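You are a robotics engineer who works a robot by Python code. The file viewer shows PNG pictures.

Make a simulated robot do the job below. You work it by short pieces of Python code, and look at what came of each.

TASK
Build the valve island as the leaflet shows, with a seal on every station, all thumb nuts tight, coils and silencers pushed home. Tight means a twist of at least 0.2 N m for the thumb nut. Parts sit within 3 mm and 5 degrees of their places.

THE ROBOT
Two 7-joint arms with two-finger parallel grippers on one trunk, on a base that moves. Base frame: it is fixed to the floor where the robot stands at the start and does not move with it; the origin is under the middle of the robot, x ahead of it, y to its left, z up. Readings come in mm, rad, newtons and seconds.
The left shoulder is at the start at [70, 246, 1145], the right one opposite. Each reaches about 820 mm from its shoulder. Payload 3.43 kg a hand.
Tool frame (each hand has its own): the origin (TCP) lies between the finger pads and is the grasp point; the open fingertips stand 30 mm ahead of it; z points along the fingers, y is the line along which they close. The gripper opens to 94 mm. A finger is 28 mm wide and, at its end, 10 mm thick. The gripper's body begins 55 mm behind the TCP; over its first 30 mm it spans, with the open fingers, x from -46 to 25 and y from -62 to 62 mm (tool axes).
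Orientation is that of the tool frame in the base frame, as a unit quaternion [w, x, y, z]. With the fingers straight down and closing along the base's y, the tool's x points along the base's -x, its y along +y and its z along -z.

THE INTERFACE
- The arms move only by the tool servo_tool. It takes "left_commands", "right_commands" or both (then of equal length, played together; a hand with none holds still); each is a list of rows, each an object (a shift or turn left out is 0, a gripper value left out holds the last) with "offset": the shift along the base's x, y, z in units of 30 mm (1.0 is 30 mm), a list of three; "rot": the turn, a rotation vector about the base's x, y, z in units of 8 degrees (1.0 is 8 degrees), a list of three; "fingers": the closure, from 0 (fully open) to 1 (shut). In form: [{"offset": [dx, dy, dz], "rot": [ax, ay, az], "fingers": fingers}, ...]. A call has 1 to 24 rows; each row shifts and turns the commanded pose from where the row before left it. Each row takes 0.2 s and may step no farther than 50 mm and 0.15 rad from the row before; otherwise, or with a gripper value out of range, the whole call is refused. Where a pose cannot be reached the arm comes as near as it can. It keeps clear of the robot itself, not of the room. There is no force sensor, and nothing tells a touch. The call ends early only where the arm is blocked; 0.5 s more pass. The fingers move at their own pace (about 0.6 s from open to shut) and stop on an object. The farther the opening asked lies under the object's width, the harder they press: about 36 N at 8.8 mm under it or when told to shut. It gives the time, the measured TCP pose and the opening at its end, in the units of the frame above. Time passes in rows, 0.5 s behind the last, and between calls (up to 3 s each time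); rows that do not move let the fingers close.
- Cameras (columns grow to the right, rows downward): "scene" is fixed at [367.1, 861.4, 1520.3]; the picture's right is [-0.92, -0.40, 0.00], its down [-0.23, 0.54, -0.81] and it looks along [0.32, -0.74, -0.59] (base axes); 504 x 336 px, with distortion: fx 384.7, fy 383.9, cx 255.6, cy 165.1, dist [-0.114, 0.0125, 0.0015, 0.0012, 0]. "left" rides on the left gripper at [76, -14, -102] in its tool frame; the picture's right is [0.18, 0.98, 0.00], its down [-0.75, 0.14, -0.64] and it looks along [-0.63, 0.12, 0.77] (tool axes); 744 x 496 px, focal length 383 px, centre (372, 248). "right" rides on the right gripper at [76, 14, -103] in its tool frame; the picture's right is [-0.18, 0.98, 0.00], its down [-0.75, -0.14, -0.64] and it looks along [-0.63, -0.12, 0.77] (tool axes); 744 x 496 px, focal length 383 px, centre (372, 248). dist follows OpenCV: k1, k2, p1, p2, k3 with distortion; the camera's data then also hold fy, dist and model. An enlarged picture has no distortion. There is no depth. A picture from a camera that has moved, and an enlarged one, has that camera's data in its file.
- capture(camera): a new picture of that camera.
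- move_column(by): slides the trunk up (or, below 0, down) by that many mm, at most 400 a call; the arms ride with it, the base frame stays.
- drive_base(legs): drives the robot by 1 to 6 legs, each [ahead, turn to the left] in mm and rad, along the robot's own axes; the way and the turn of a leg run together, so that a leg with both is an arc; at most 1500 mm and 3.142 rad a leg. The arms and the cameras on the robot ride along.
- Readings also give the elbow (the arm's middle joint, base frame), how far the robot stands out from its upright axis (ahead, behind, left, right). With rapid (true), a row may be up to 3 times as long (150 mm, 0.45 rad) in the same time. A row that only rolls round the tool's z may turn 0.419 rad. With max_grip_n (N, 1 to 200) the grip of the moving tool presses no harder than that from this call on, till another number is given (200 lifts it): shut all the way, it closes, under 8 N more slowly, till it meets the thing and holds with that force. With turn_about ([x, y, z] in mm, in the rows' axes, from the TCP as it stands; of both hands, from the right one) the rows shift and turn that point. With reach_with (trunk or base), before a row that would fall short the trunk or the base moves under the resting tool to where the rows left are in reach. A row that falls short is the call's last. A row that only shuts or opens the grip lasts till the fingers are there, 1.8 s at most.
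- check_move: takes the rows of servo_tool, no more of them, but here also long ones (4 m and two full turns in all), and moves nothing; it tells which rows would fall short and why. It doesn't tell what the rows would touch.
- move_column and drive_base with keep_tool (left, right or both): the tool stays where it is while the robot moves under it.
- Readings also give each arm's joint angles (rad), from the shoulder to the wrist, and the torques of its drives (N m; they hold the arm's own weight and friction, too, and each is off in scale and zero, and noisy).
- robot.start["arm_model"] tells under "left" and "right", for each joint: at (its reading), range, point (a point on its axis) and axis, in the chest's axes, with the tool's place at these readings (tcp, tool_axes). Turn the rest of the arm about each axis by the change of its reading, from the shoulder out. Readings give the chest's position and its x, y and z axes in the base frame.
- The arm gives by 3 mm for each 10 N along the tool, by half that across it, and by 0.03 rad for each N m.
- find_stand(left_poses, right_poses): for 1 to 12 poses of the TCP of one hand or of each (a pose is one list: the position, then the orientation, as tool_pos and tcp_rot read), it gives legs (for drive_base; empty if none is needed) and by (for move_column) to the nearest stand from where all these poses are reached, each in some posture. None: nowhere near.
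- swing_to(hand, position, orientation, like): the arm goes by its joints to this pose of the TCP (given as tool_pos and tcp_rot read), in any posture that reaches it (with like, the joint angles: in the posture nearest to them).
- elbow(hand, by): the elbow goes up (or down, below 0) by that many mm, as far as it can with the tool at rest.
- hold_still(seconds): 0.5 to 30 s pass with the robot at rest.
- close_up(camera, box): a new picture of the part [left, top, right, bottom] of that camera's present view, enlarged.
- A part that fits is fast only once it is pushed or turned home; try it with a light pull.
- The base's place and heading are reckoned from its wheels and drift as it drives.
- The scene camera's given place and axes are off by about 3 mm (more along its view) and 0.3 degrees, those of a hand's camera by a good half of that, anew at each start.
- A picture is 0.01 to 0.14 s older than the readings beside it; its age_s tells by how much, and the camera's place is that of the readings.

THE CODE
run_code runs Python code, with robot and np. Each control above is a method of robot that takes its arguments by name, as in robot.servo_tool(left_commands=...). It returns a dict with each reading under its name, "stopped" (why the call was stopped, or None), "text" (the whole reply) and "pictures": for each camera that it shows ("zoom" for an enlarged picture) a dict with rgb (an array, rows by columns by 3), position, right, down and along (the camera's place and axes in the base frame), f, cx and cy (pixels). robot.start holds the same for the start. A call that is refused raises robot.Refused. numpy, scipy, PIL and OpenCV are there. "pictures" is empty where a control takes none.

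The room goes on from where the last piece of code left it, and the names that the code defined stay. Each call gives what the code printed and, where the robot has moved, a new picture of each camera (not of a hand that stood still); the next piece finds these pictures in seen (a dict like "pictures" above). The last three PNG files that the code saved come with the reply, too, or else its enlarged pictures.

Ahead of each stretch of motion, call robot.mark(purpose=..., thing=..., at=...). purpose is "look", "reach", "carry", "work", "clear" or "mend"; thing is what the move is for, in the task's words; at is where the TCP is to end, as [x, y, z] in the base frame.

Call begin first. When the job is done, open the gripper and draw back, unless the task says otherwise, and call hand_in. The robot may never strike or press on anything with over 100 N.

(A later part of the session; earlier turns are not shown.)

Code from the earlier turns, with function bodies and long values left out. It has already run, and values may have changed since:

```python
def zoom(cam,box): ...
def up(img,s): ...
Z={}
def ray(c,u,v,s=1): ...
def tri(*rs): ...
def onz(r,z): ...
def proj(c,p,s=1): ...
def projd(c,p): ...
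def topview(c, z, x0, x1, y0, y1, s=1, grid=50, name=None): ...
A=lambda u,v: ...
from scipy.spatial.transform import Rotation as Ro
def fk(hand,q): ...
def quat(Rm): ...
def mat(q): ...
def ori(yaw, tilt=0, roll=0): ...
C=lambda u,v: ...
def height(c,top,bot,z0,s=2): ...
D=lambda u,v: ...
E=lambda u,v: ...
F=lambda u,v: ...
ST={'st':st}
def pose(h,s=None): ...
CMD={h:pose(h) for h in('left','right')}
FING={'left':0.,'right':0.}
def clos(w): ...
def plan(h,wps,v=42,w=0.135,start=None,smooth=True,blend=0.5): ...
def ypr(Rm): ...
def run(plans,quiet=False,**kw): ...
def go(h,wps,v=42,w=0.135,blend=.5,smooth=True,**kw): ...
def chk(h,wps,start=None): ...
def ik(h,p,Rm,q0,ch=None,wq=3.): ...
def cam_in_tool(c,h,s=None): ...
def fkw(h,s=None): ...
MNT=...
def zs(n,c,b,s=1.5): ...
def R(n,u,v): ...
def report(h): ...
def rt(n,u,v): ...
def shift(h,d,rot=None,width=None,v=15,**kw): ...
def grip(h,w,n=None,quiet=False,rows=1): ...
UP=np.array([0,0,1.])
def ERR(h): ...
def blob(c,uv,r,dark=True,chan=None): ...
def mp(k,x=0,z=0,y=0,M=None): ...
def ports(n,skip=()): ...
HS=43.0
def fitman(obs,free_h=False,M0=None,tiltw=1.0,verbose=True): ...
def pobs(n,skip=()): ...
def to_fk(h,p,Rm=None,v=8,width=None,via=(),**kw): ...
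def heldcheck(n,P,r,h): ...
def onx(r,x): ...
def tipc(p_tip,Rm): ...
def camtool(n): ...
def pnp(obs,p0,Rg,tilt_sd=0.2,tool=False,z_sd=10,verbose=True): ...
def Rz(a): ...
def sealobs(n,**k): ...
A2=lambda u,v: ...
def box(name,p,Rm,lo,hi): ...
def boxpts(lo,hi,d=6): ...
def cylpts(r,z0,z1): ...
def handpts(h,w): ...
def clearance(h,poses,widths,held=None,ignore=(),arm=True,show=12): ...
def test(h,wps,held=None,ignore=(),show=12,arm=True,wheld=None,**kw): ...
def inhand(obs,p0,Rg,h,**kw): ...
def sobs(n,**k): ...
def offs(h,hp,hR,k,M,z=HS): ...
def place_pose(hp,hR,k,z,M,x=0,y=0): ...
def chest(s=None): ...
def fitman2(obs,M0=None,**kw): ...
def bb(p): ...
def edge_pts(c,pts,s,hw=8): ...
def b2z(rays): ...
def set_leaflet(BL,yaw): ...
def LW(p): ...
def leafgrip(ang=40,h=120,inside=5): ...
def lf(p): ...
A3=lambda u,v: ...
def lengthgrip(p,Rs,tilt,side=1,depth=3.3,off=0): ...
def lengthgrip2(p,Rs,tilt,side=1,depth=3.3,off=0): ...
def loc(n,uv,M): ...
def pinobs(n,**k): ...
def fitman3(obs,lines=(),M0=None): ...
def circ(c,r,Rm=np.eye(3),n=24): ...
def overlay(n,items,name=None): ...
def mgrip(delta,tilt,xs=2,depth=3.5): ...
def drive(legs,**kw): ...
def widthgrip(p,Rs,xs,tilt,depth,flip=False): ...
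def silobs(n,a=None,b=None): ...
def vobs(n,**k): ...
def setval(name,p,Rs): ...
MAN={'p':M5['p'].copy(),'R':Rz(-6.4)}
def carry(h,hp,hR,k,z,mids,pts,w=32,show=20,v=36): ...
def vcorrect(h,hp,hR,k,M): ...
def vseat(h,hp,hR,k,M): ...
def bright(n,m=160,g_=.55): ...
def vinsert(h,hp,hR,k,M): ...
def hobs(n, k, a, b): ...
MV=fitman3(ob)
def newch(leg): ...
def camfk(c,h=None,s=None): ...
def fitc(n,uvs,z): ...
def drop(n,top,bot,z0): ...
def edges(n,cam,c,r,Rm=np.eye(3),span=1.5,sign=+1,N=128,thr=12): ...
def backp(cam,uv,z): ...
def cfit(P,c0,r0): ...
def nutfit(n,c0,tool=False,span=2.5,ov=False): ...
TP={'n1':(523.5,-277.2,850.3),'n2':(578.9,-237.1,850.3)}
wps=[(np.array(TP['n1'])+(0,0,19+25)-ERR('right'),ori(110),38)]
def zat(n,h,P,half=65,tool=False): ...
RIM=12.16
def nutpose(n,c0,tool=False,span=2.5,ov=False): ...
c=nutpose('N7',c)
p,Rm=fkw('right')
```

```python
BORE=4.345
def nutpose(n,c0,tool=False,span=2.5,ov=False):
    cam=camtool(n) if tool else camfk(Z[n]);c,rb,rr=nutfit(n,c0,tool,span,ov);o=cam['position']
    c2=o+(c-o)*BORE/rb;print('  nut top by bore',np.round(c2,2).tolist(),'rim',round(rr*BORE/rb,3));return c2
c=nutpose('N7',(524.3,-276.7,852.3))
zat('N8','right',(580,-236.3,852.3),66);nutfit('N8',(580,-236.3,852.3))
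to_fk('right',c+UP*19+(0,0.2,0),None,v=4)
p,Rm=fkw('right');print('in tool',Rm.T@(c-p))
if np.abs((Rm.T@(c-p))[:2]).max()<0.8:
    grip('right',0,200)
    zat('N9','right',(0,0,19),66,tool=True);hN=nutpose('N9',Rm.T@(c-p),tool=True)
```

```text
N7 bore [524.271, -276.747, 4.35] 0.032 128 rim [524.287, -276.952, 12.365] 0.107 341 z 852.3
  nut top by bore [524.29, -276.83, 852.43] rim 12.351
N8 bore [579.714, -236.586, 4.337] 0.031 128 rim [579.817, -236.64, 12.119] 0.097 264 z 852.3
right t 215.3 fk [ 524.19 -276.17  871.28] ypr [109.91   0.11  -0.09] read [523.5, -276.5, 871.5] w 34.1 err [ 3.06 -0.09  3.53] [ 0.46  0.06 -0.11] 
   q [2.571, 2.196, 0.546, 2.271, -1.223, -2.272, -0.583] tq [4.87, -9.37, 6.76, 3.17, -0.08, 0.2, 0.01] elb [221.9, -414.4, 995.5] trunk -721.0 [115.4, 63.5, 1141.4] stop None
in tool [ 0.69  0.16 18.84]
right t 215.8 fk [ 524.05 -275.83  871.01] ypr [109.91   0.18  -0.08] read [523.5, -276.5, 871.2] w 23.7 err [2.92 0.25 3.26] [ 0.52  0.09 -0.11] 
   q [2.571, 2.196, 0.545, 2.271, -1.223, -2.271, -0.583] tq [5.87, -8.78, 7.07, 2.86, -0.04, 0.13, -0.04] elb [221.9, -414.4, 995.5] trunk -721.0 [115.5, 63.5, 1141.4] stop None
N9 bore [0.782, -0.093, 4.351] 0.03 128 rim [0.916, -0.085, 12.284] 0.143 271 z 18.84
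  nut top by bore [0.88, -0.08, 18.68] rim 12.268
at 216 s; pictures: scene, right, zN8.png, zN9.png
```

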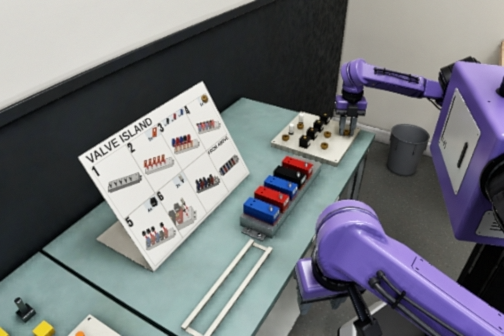

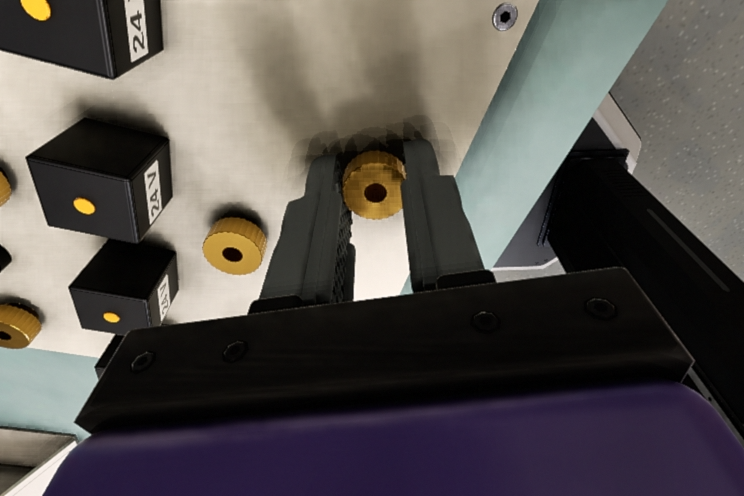

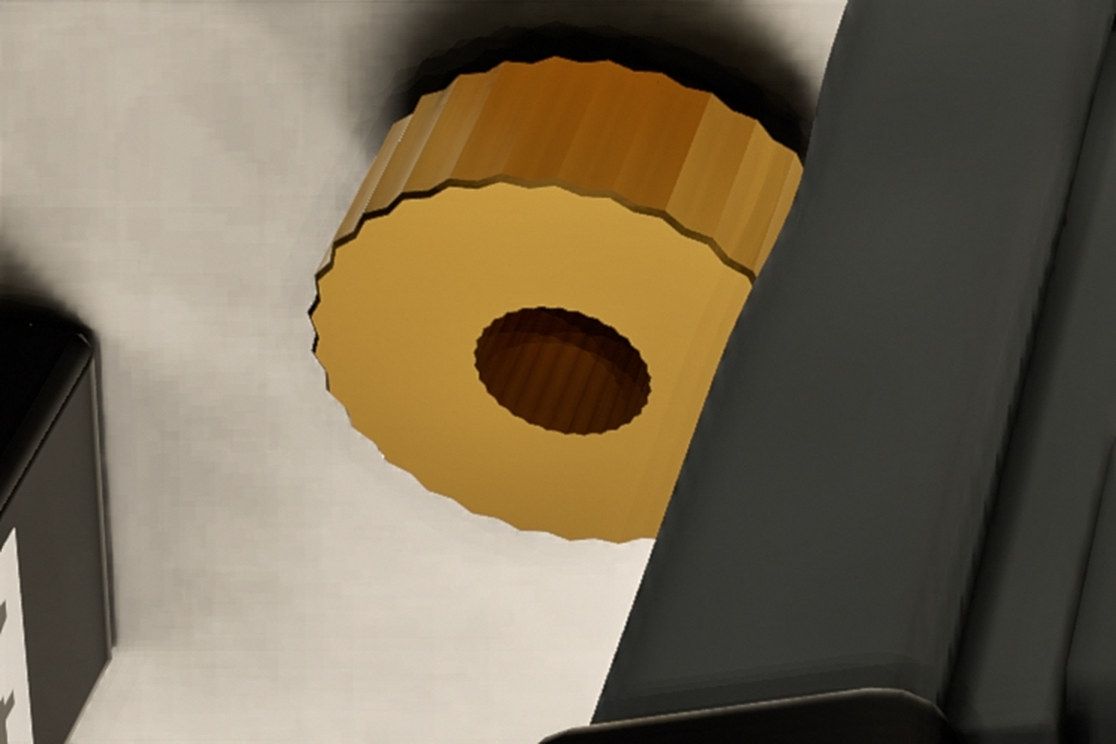

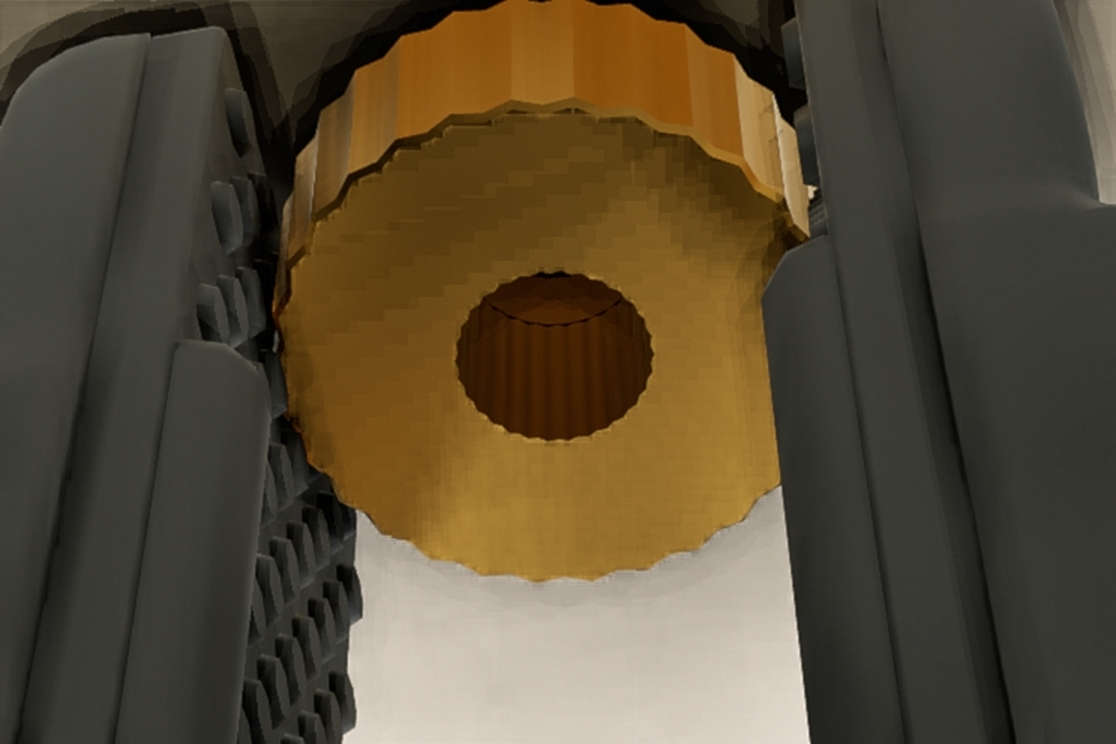

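```python
MAN0=dict(MAN);MAN={'p':MV['p']+np.array([0.5,0,0.5]),'R':MV['R']}
nutpts=np.r_[circ(np.array([0,0,0.]),12.4),circ(np.array([0,0,10.]),12.4),circ(np.array([0,0,14.]),8)]
def nut_tcp(k,z,M,yaw,hN):
    """TCP for nut bottom at height z over the manifold top"""
    Rm=ori(yaw);return mp(k,0,z+14,M=M)-Rm@hN,Rm
tg,Rt=nut_tcp(1,HS+33,MAN,255,hN);e=ERR('right');p,Rm=CMD['right']
wps=[(p+UP*45,None),((535,-170,960),ori(140)),((570,60,968),ori(205)),(tg-e+UP*4,ori(250)),(tg-e,Rt,None,10)]
test('right',wps,hN+nutpts,wheld=24,ignore=('trayparts',),show=25);r=chk('right',wps)
if r['text'].startswith('every'):
    robot.mark(purpose='carry',thing='thumb nut to the stud of station 1',at=[601,218,925])
    go('right',wps,v=40,w=0.14)
    zs('A1','right',[180,20,600,300])
```

```text
clear: [('tray', 'held', 21.7, 0)] of 21 q_end [ 1.82  0.09  1.29  1.33 -0.77 -1.66 -2.56]
every row is in reach
right t 220.5 fk [601.61 217.6  961.56] ypr [-104.96    0.29   -0.03] read [601.4, 217.5, 960.5] w 23.7 err [2.54 0.46 3.49] [-0.28  0.1   0.04] 
   q [1.813, 0.091, 1.299, 1.33, -0.764, -1.677, -2.555] tq [18.75, 1.19, 8.57, -2.84, -0.1, 0.23, -0.06] elb [511.9, -101.6, 1205.4] trunk -721.0 [115.7, 63.2, 1139.6] stop None
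at 221 s; pictures: scene, right, zA1.png
```

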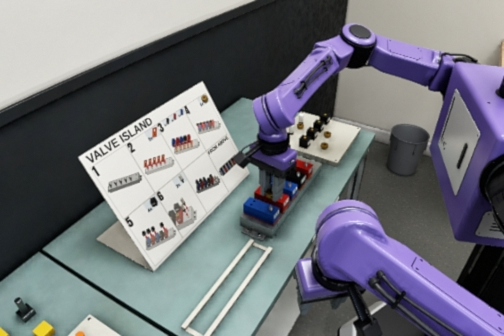

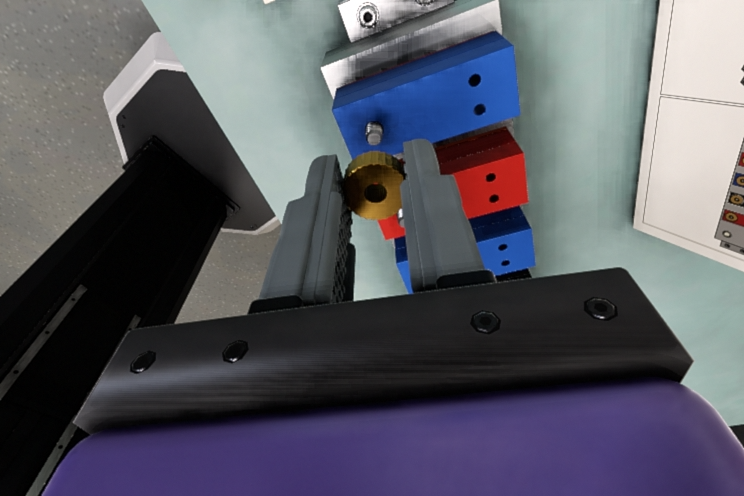

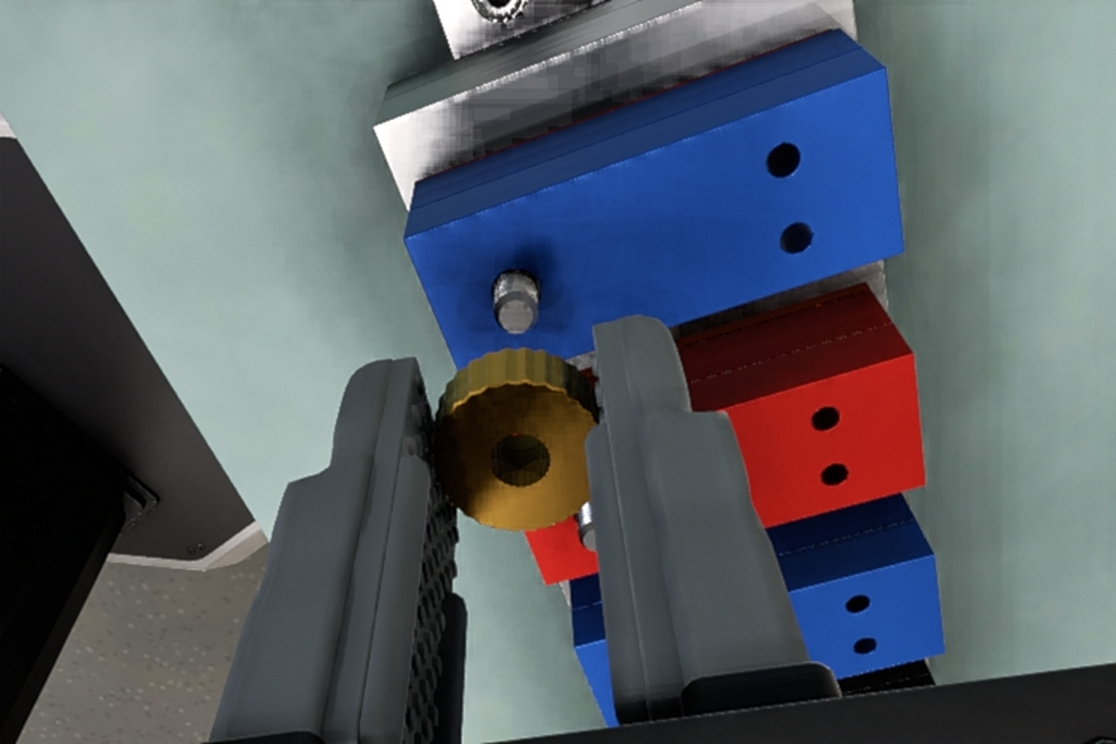

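```python
HOLE={(k,s):np.array([50,7*s,33.]) for k in (1,2,3,5) for s in (1,-1)}
def circfeat(n,P,r,spans=(2.0,0.8,0.5),minpts=40):
    cam=camfk(Z[n]);c=np.array(P,float)
    for sp in spans:
        e=edges(n,cam,c,r,span=min(sp,r*0.9),N=64,thr=4)
        if len(e)<minpts: return None
        x,m,k=cfit(backp(cam,e,c[2]),c,r);c[:2]=x[:2]
    if k<minpts or abs(x[2]-r)>0.3: return None
    return proj(cam,c),x[2]
def autoholes(n,M,ks=(1,2,3,5)):
    ob=[]
    for (k,s),P in HOLE.items():
        if k not in ks: continue
        r=circfeat(n,mp(k,P[0],P[2],P[1],M=M),2.5)
        if r: ob.append((n,(k,P[0],P[2],P[1]),r[0]));print((k,s),np.round(r[0]*1.5,1).tolist(),round(r[1],2),end='; ')
    print();return ob
def cobs(n,*it): return [(n,(k,x,33,y),np.array(uv)/Z[n]['s']) for k,x,y,uv in it]
ob=sobs('A1',s1=(516,317))+hobs('A1',1,(783,160),(796,238))+hobs('A1',2,(825,419),(834,474))+hobs('A1',3,(858,603),(865,646))+cobs('A1',(1,-16,16,(404,238)),(1,68,16,(887,69)),(1,68,-16,(903,253)),(2,-16,-16,(545,585)))
M1=fitman3(ob)
oh=autoholes('A1',M1)
zat('A2','right',mp(1,0,HS,M=M1)+UP*-3,66)
print(proj(camfk(Z['A2']),mp(1,0,HS,M=M1),1.5),circfeat('A2',mp(1,0,HS,M=M1),2.9))
overlay('A2',[(circ(mp(1,0,HS,M=M1),2.9),'red'),(circ(mp(1,0,33,M=M1),4.5),'yellow')])
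```

```text
fit [-0.2   0.66  0.07  0.14 -0.12 -0.1 ] res [2.0, -3.6, -0.2, 1.9, -0.4, 1.5, 0.9, -3.7, 1.4, -2.0, -2.9, 2.3, -2.9, 0.5, -3.4, 0.7, -1.4, -4.1, 2.9, 0.4, 3.8, -0.0] sd [0.09 0.33 0.49 0.17 0.18 0.08]
(1, 1) [783.4, 160.5] 2.73; (1, -1) [796.2, 238.4] 2.72; (2, 1) [825.6, 418.8] 2.64; (2, -1) [834.5, 474.7] 2.62; (3, 1) [857.8, 604.1] 2.57; (3, -1) [865.1, 646.0] 2.55; 
[554.55 394.02] (array([367.3 , 266.77]), np.float64(3.0227191367729165))
at 221 s; pictures: zA2.png
```

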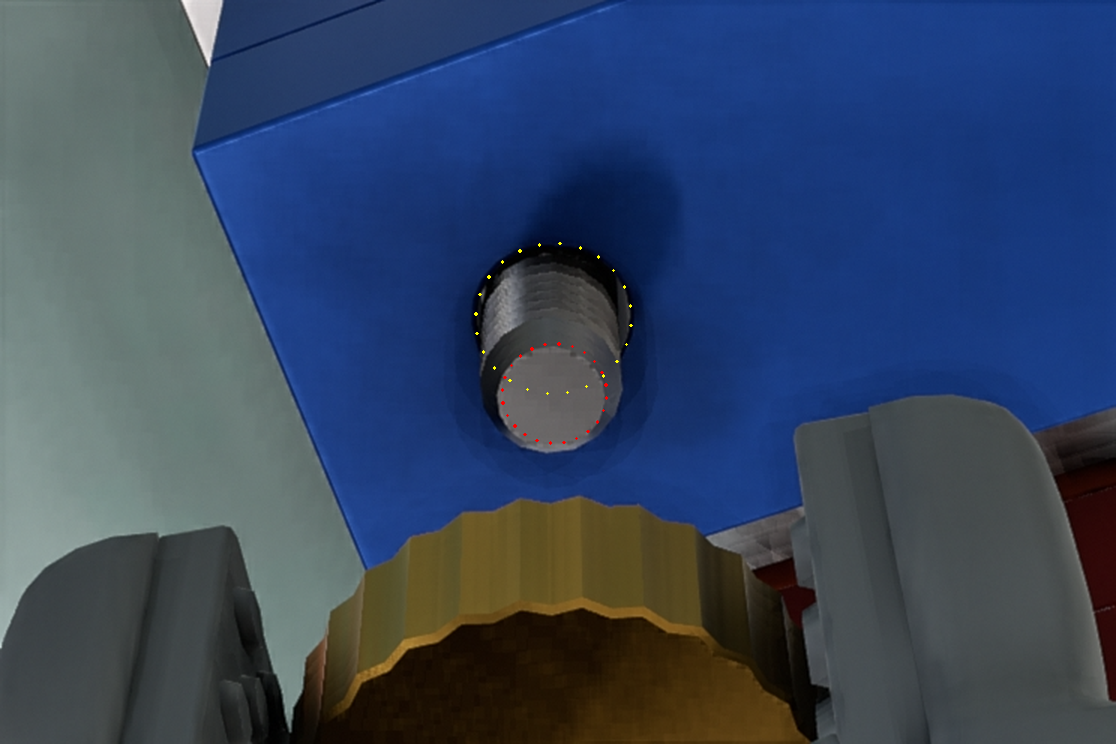

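```python
def anchor(n_stud,k,M,n_holes=None):
    r=circfeat(n_stud,mp(k,0,HS,M=M),3.0,spans=(1.0,0.6,0.4),minpts=25);P=backp(camfk(Z[n_stud]),r[0][None],mp(k,0,HS,M=M)[2])[0]
    d=P-mp(k,0,HS,M=M);print('stud shift',d,'r',round(r[1],2));return {'p':M['p']+d,'R':M['R']}
def learn(ob,M):
    for n,(k,x,z,y),uv in ob:
        P=backp(camfk(Z[n]),np.array(uv)[None],mp(k,x,z,y,M=M)[2])[0];HOLE[(k,int(np.sign(y)))]=M['R'].T@(P-mp(k,M=M));print(k,np.round(HOLE[(k,int(np.sign(y)))],2).tolist(),end=' ')
    print()
M1=anchor('A2',1,M1);learn(oh,M1)
zat('A3','right',(0,0,19),66,tool=True);nutpose('A3',hN,tool=True)
def noffs(k,M,hN):
    p,Rm=fkw('right');a=M['R'].T@(p+Rm@(hN+(0,0,14))-mp(k,M=M));print('nut bottom at',np.round(a,2).tolist(),'tilt',np.round(np.degrees(M['R'].T@Rm[:,2])[:2],2).tolist(),'errz',round(ERR('right')[2],2));return a
noffs(1,M1,hN)
tg,Rt=nut_tcp(1,HS+2,M1,265,hN);to_fk('right',tg,Rt,v=10)
zs('A4','right',[300,40,660,280]);M2=fitman3(autoholes('A4',M1),M0=M1);noffs(1,M1,hN);noffs(1,M2,hN)
```

```text
stud shift [-0.34 -0.24  0.  ] r 3.02
1 [50.41, 7.32, 33.0] 1 [50.37, -6.67, 33.0] 2 [50.28, 6.87, 33.0] 2 [50.2, -7.15, 33.0] 3 [50.59, 7.19, 33.0] 3 [50.68, -6.78, 33.0] 
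A3 bore [0.794, -0.088, 4.349] 0.03 101 rim [0.74, -0.119, 12.147] 0.109 257 z 18.68
  nut top by bore [0.86, -0.08, 18.58] rim 12.137
nut bottom at [0.28, -0.14, 76.16] tilt [-0.12, -0.42] errz 3.49
right t 221.9 fk [602.18 216.53 930.87] ypr [-95.22   0.34  -0.1 ] read [601.2, 217.5, 931.1] w 23.7 err [ 3.26 -0.65  3.95] [-0.62  0.19 -0.18] 
   q [1.744, 0.093, 1.297, 1.33, -0.843, -1.642, -2.73] tq [18.96, -0.03, 8.41, -2.9, -0.1, 0.08, -0.07] elb [518.1, -105.8, 1178.6] trunk -721.0 [115.9, 63.3, 1139.6] stop None
(1, 1) [608.3, 260.3] 2.76; (1, -1) [603.6, 358.7] 2.74; (2, 1) [592.2, 580.8] 2.69; (2, -1) [588.7, 647.7] 2.66; 
fit [ 0.55 -0.34  0.68  0.02 -0.   -0.08] res [0.0, -0.0, -0.2, 0.0, 0.2, -0.1, 0.0, 0.1] sd [0.16 0.34 0.53 0.19 0.2  0.1 ]
nut bottom at [0.77, -1.25, 45.46] tilt [-0.15, -0.47] errz 3.95
nut bottom at [0.19, -0.96, 44.78] tilt [-0.15, -0.49] errz 3.95
at 222 s; pictures: scene, right, zA3.png, zA4.png
```

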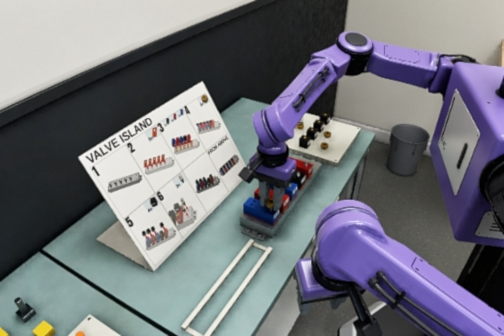

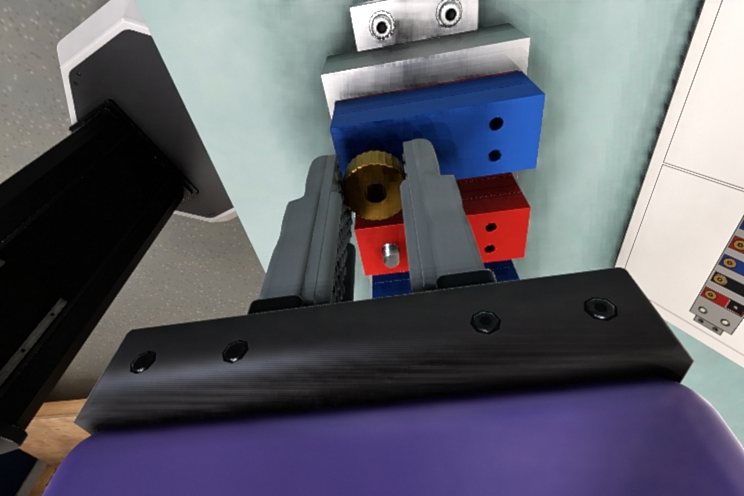

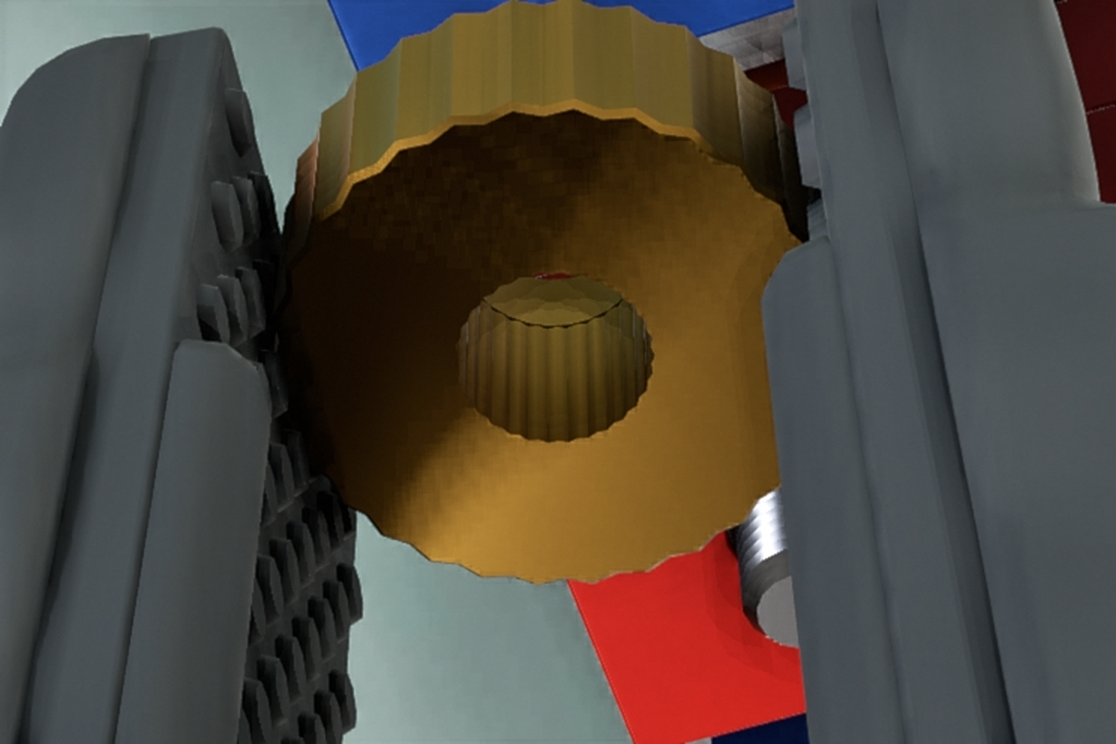

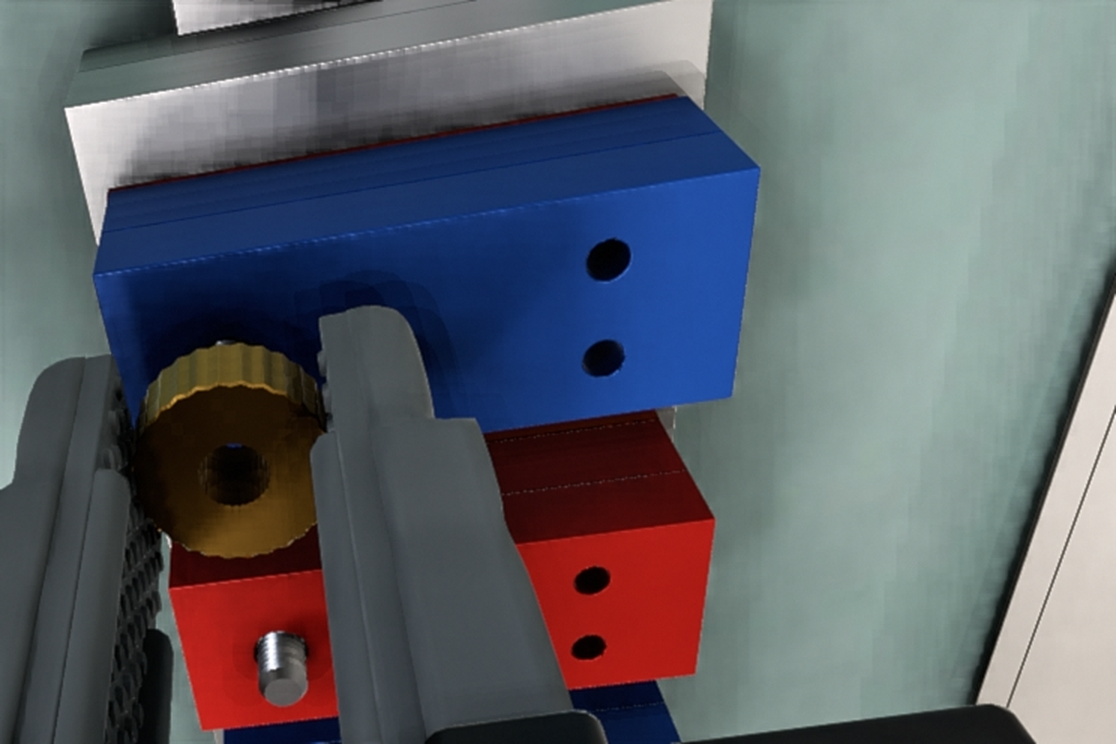

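```python
M2=fitman3(autoholes('A4',M1)+sobs('A4',s2=(283.5,689)),M0=M1);noffs(1,M2,hN)
def nut_to(k,z,M,hN,v=4,via=()):
    p,Rm=fkw('right');tg=mp(k,0,z+14,M=M)-Rm@hN
    to_fk('right',tg,None,v=v,via=[(mp(k,0,zz+14,M=M)-Rm@hN,) for zz in via],smooth=False);return noffs(k,M,hN)
a=nut_to(1,HS-3,M2,hN,v=3,via=(HS+0.5,))
```

```text
(1, 1) [608.3, 260.3] 2.76; (1, -1) [603.6, 358.7] 2.74; (2, 1) [592.2, 580.8] 2.69; (2, -1) [588.7, 647.7] 2.66; 
fit [ 0.99 -0.98 -0.67 -0.3  -0.37 -0.19] res [0.3, 0.5, -0.1, -0.1, 0.2, -1.0, -0.1, -0.8, -0.3, 2.7] sd [0.29 0.4  0.76 0.32 0.41 0.12]
nut bottom at [0.0, -0.59, 46.13] tilt [-0.55, -0.21] errz 3.95
right t 222.8 fk [601.68 217.83 925.38] ypr [-95.09   0.35  -0.1 ] read [601.8, 216.4, 924.7] w 23.7 err [2.79 0.12 4.6 ] [-0.63  0.18 -0.05] 
   q [1.735, 0.087, 1.292, 1.325, -0.853, -1.632, -2.735] tq [19.55, 0.75, 8.37, -2.46, -0.15, 0.25, 0.0] elb [518.2, -101.1, 1179.5] trunk -721.0 [115.7, 63.4, 1139.6] stop None
nut bottom at [-0.68, 0.65, 40.65] tilt [-0.54, -0.23] errz 4.6
at 223 s; pictures: scene, right
```

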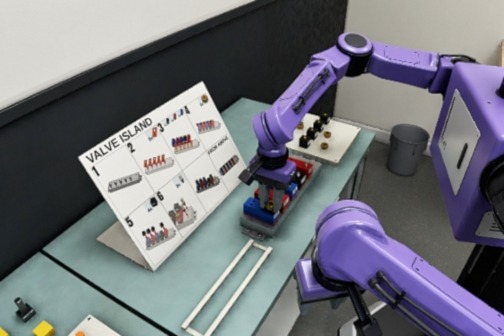

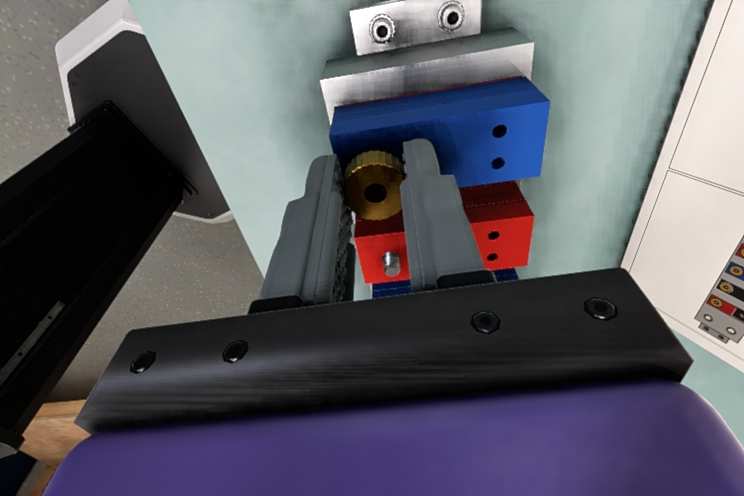

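```python
def nutin(n='A5',h0=None):
    zat(n,'right',(0,0,19),66,tool=True);cam=camtool(n);c,rb,rr=nutfit(n,hN if h0 is None else h0,True,1.5);o=cam['position']
    z=(np.array(hN)[0]-o[0])/(c[0]-o[0]);print('  if x unchanged: z',round((o+(c-o)*z)[2],2),'y',round((o+(c-o)*z)[1],2));return o+(c-o)*z
nutin()
for i in range(2):
    shift('right',(0,0,-2.5),v=3,smooth=False);a=noffs(1,M2,hN);nutin()
    if ERR('right')[2]>5.6: break
zs('A6','right',[300,40,660,280]);M3=fitman3(autoholes('A6',M2),M0=M2);noffs(1,M3,hN)
```

```text
A5 bore [0.802, -0.08, 4.345] 0.033 89 rim [0.722, -0.076, 12.162] 0.111 244 z 18.68
  if x unchanged: z 18.55 y -0.07
right t 223.3 fk [601.6  217.76 923.95] ypr [-95.08   0.32  -0.15] read [602.1, 216.7, 923.9] w 23.7 err [2.71 0.06 5.67] [-0.6   0.23 -0.04] 
   q [1.733, 0.087, 1.29, 1.325, -0.855, -1.628, -2.737] tq [17.92, -0.26, 7.73, -2.9, -0.16, 0.19, -0.05] elb [518.7, -99.6, 1176.9] trunk -721.0 [115.3, 63.0, 1139.7] stop None
nut bottom at [-0.8, 0.59, 39.22] tilt [-0.59, -0.2] errz 5.67
A5 bore [0.821, -0.065, 4.333] 0.03 88 rim [0.738, -0.088, 12.141] 0.119 245 z 18.68
  if x unchanged: z 18.58 y -0.05
(1, 1) [623.6, 284.1] 2.75; (1, -1) [617.8, 384.3] 2.73; (2, 1) [604.0, 608.8] 2.69; (2, -1) [599.9, 676.2] 2.66; 
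fit [-0.44  1.02  0.   -0.02  0.    0.1 ] res [0.2, 0.2, -0.1, -0.2, 0.1, -0.1, -0.3, 0.1] sd [0.16 0.35 0.52 0.19 0.2  0.1 ]
nut bottom at [-0.24, -0.39, 39.21] tilt [-0.6, -0.18] errz 5.67
at 223 s; pictures: scene, zA5.png, zA6.png
```

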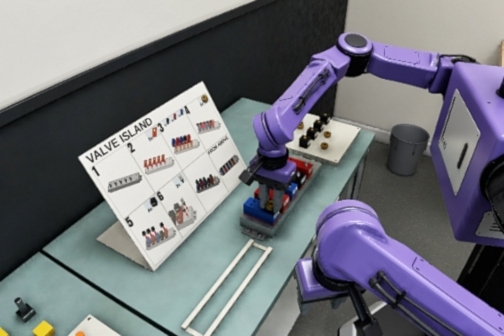

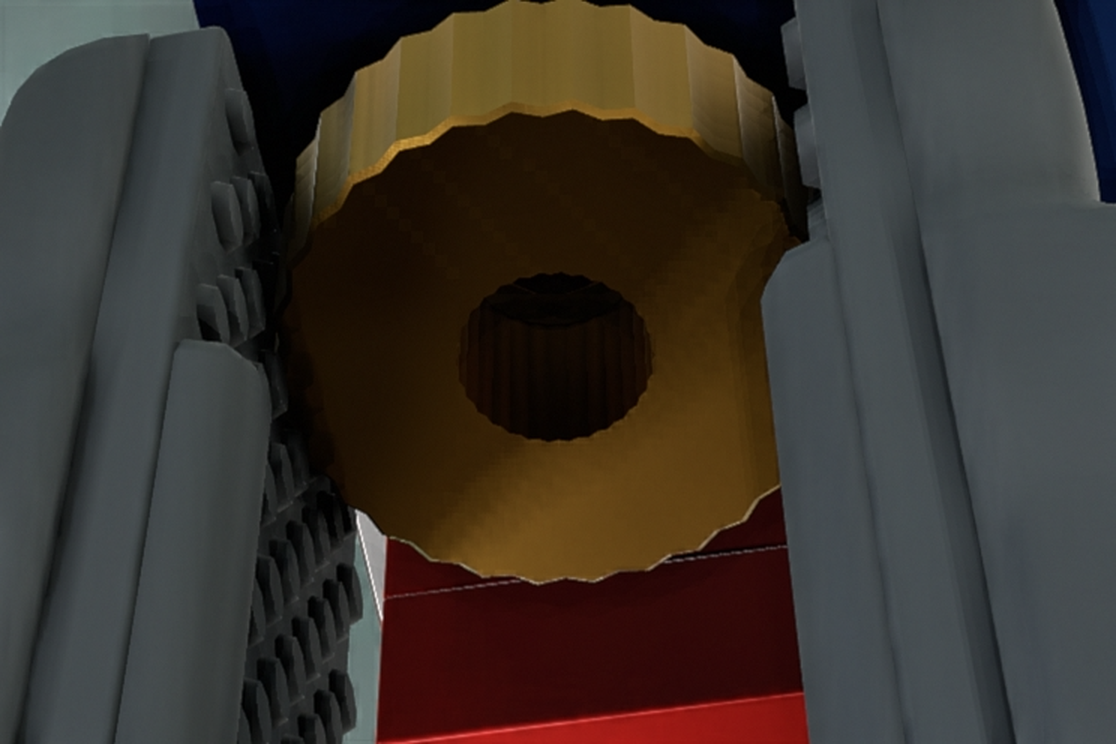

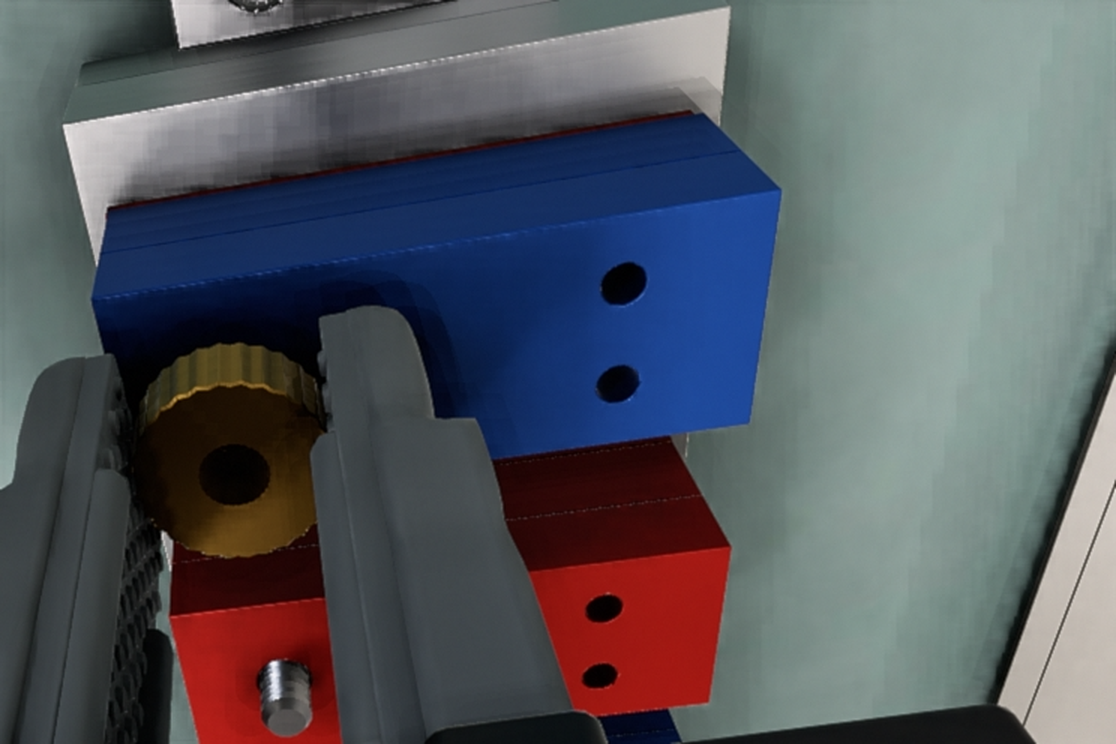

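```python
shift('right',(0,0,-1.5),v=3,smooth=False);a=noffs(1,M3,hN);c=nutin()
```

```text
right t 223.5 fk [602.32 217.7  924.11] ypr [-95.19   0.3   -0.12] read [602.1, 216.7, 923.9] w 23.7 err [ 3.43 -0.01  7.32] [-0.58  0.2  -0.15] 
   q [1.733, 0.087, 1.29, 1.323, -0.855, -1.628, -2.737] tq [17.73, 0.27, 7.35, -2.12, -0.17, 0.44, 0.02] elb [518.1, -99.9, 1176.7] trunk -721.0 [115.2, 63.1, 1139.7] stop None
nut bottom at [0.51, -0.36, 39.36] tilt [-0.57, -0.15] errz 7.32
A5 bore [0.823, -0.064, 4.336] 0.028 85 rim [0.742, -0.091, 12.137] 0.114 239 z 18.68
  if x unchanged: z 18.59 y -0.05
at 224 s; pictures: scene, zA5.png
```

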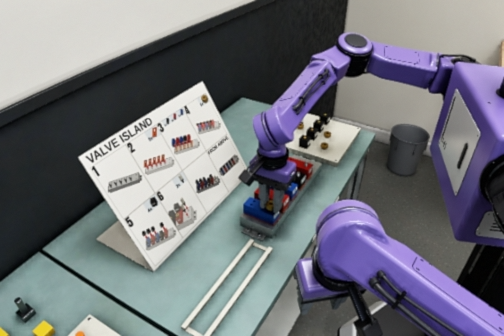

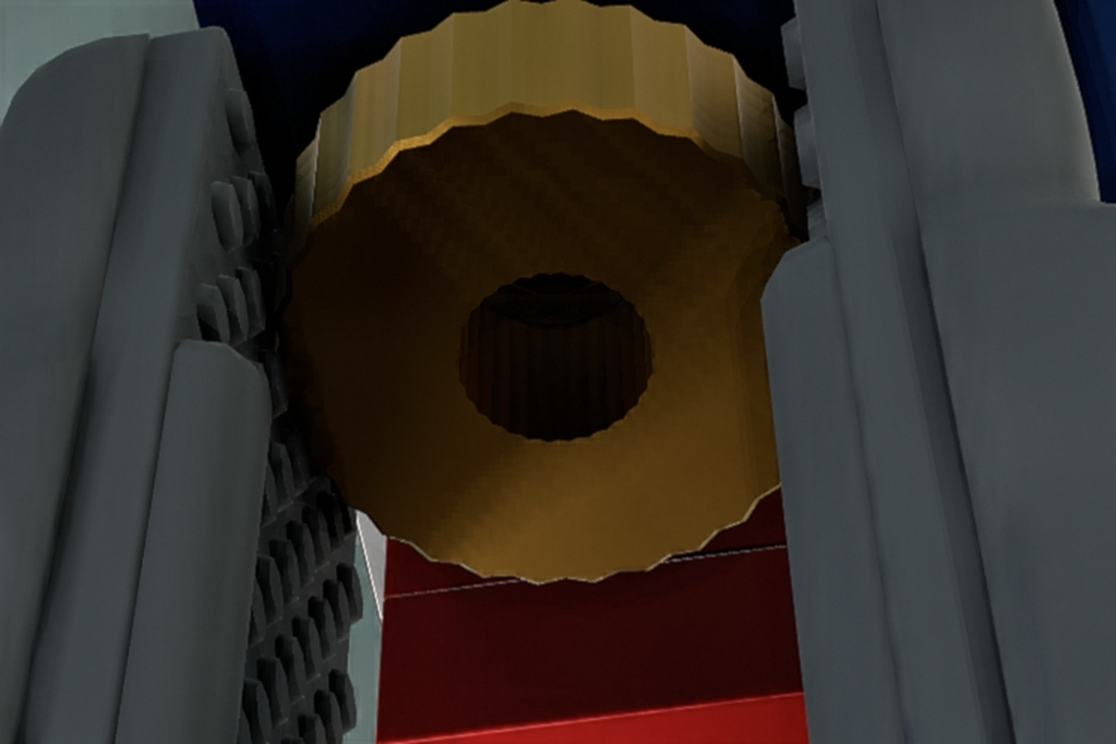

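```python
def roll(deg,step=0.39,dz=0.,width=None,quiet=True,h='right'):
    """deg>0: clockwise from above (about the tool's own z)"""
    p,Rm=CMD[h];n=int(np.ceil(abs(np.radians(deg))/step));rows=[];path=[];a=np.radians(deg)/n;ax=Rm[:,2]
    for i in range(n):
        Rm=Ro.from_rotvec(ax*a).as_matrix()@Rm;p=p+UP*dz/n
        rows.append({'offset':[0,0,float(dz/n/30)],'rot':[float(x) for x in ax*a/np.radians(8)],'fingers':float(FING[h] if width is None else clos(width))});path.append((p,Rm))
    s=run({h:(rows,path)},quiet=quiet);return s
def nstat(k,M,hN):
    s=ST['st'];p,Rm=fkw('right');a=M['R'].T@(p+Rm@(hN+(0,0,14))-mp(k,M=M));re=np.degrees(Ro.from_matrix(Rm@CMD['right'][1].T).as_rotvec())
    print('t',s['time'],'q7',s['right_joint angles'][6],'tq7',s['right_joint torques'][6],'yawerr',round(re[2],2),'nut',np.round(a,2).tolist(),'err',np.round(ERR('right'),2).tolist(),'w',s['right_grip_width'],'chz',s['chest position'][2]);return a,re[2]
robot.mark(purpose='work',thing='screw the thumb nut down on station 1',at=[601,218,918])
nstat(1,M3,hN)
try:
    roll(88,dz=-0.4)
except robot.Refused as e:
    print('refused',e);roll(88)
nstat(1,M3,hN);c=nutin()
```

```text
t 223.5 q7 -2.737 tq7 0.02 yawerr -0.15 nut [0.51, -0.36, 39.36] err [3.43, -0.01, 7.32] w 23.7 chz 1139.7
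t 224.9 q7 -1.361 tq7 0.03 yawerr -0.08 nut [0.53, -0.64, 38.85] err [2.68, 0.11, 7.21] w 23.7 chz 1139.7
A5 bore [0.791, -0.097, 4.339] 0.03 126 rim [0.754, -0.095, 12.125] 0.111 283 z 18.68
  if x unchanged: z 18.53 y -0.08
at 225 s; pictures: scene, right, zA5.png
```

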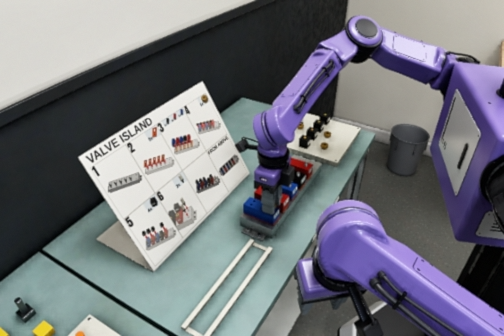

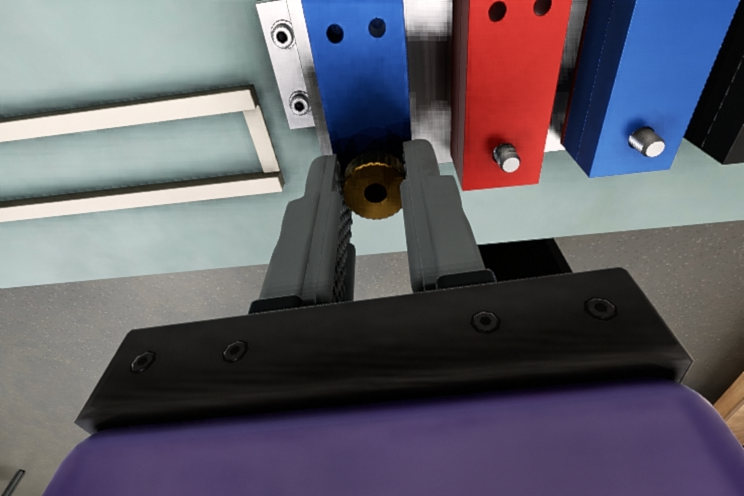

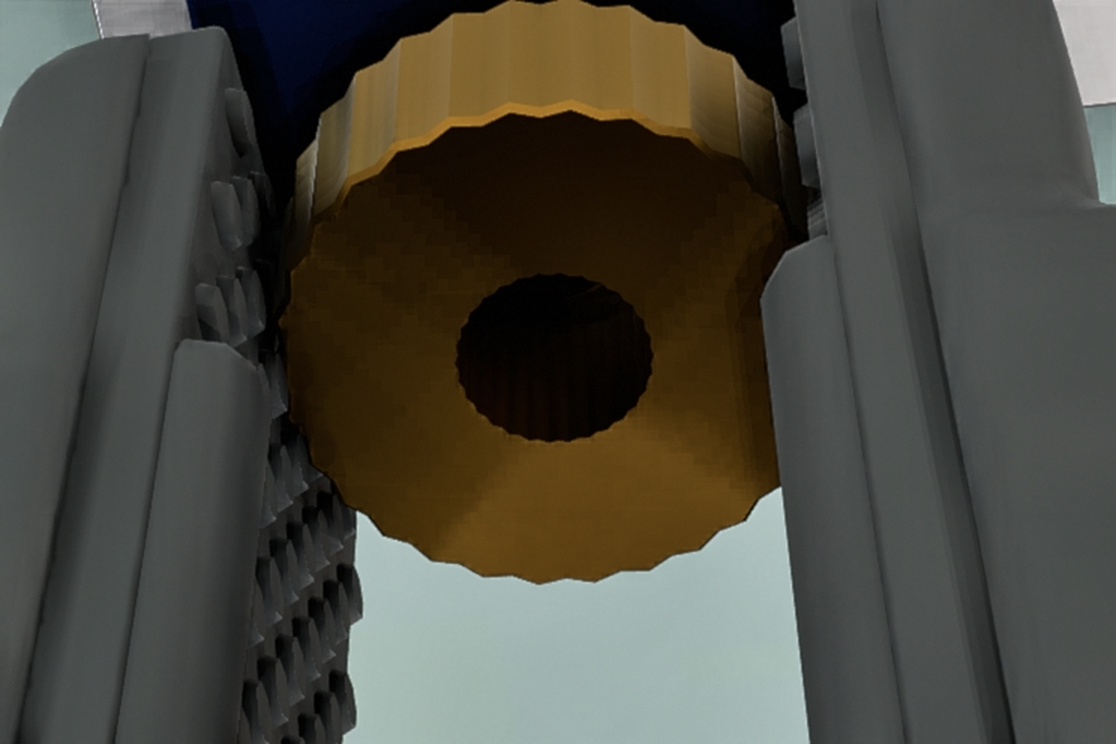

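```python
roll(110,dz=-0.4);a,ye=nstat(1,M3,hN)
if abs(ye)<0.6:
    roll(110,dz=-0.4);a,ye=nstat(1,M3,hN)
c=nutin();report('right')
```

```text
t 226.3 q7 0.243 tq7 0.01 yawerr 0.19 nut [1.63, -0.9, 37.35] err [4.47, 0.4, 6.12] w 23.7 chz 1139.7
t 227.8 q7 2.103 tq7 -0.01 yawerr 0.24 nut [0.07, -0.47, 37.53] err [3.39, 0.12, 6.69] w 23.7 chz 1139.7
A5 bore [0.623, -0.05, 4.331] 0.03 128 rim [0.603, -0.084, 12.175] 0.135 272 z 18.68
  if x unchanged: z 18.26 y -0.01
right t 227.8 fk [602.28 217.83 922.27] ypr [-42.8    0.32   0.25] read [602.0, 217.0, 922.2] w 23.7 err [3.39 0.12 6.69] [-0.33 -0.35  0.24] 
   q [2.213, -0.258, 0.62, 1.333, -0.141, -1.107, 2.103] tq [13.82, 2.5, 1.82, -3.93, 0.08, -0.02, -0.01] elb [446.5, -25.6, 1286.1] trunk -721.0 [114.5, 62.7, 1139.7] stop None
at 228 s; pictures: scene, right, zA5.png
```

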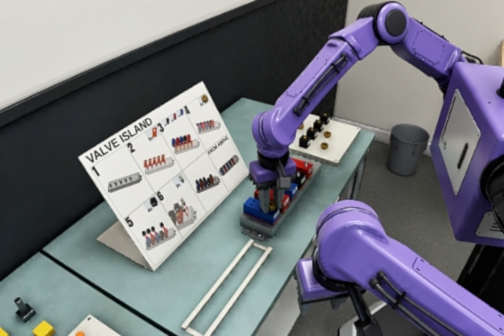

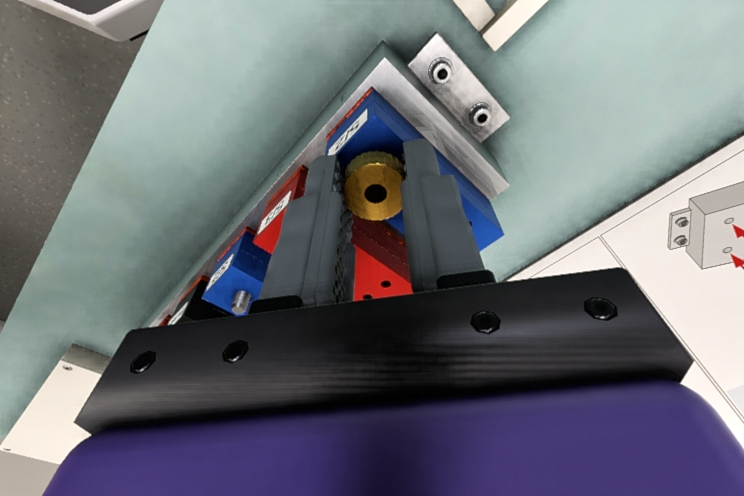

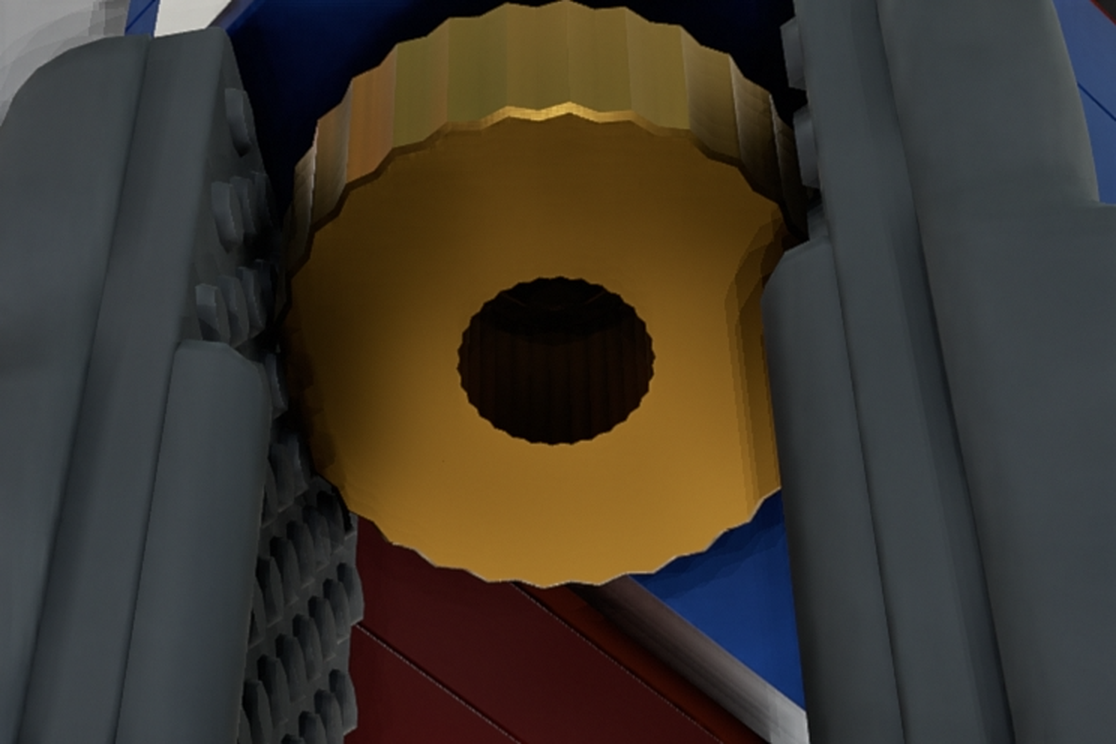

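```python
roll(42,dz=0.0);a,ye=nstat(1,M3,hN);report('right')
zs('A7','right',[190,30,610,310]);oh=autoholes('A7',M3)
overlay('A7',[(np.array([mp(k,x,33,y,M=M3) for k in (1,2,3) for x in (-16,68) for y in (-16,16)]+[mp(k,0,HS,M=M3) for k in (2,3)]),'yellow')])
```

```text
t 228.7 q7 2.754 tq7 0.01 yawerr 0.18 nut [0.37, -0.17, 37.62] err [3.42, -0.07, 6.77] w 23.7 chz 1142.2
right t 228.7 fk [602.31 217.64 922.36] ypr [-84.87  -0.17  -0.01] read [601.6, 216.6, 922.1] w 23.7 err [ 3.42 -0.07  6.77] [-0.12  0.07  0.18] 
   q [2.244, -0.312, 0.552, 1.33, -0.021, -1.079, 2.754] tq [14.94, 3.72, 0.56, -5.15, -0.19, 0.16, 0.01] elb [438.6, -15.5, 1289.3] trunk -721.0 [115.4, 63.2, 1142.2] stop None
(1, 1) [829.0, 332.1] 2.73; (1, -1) [808.4, 413.4] 2.7;
at 229 s; pictures: scene, right, zA7.png
```

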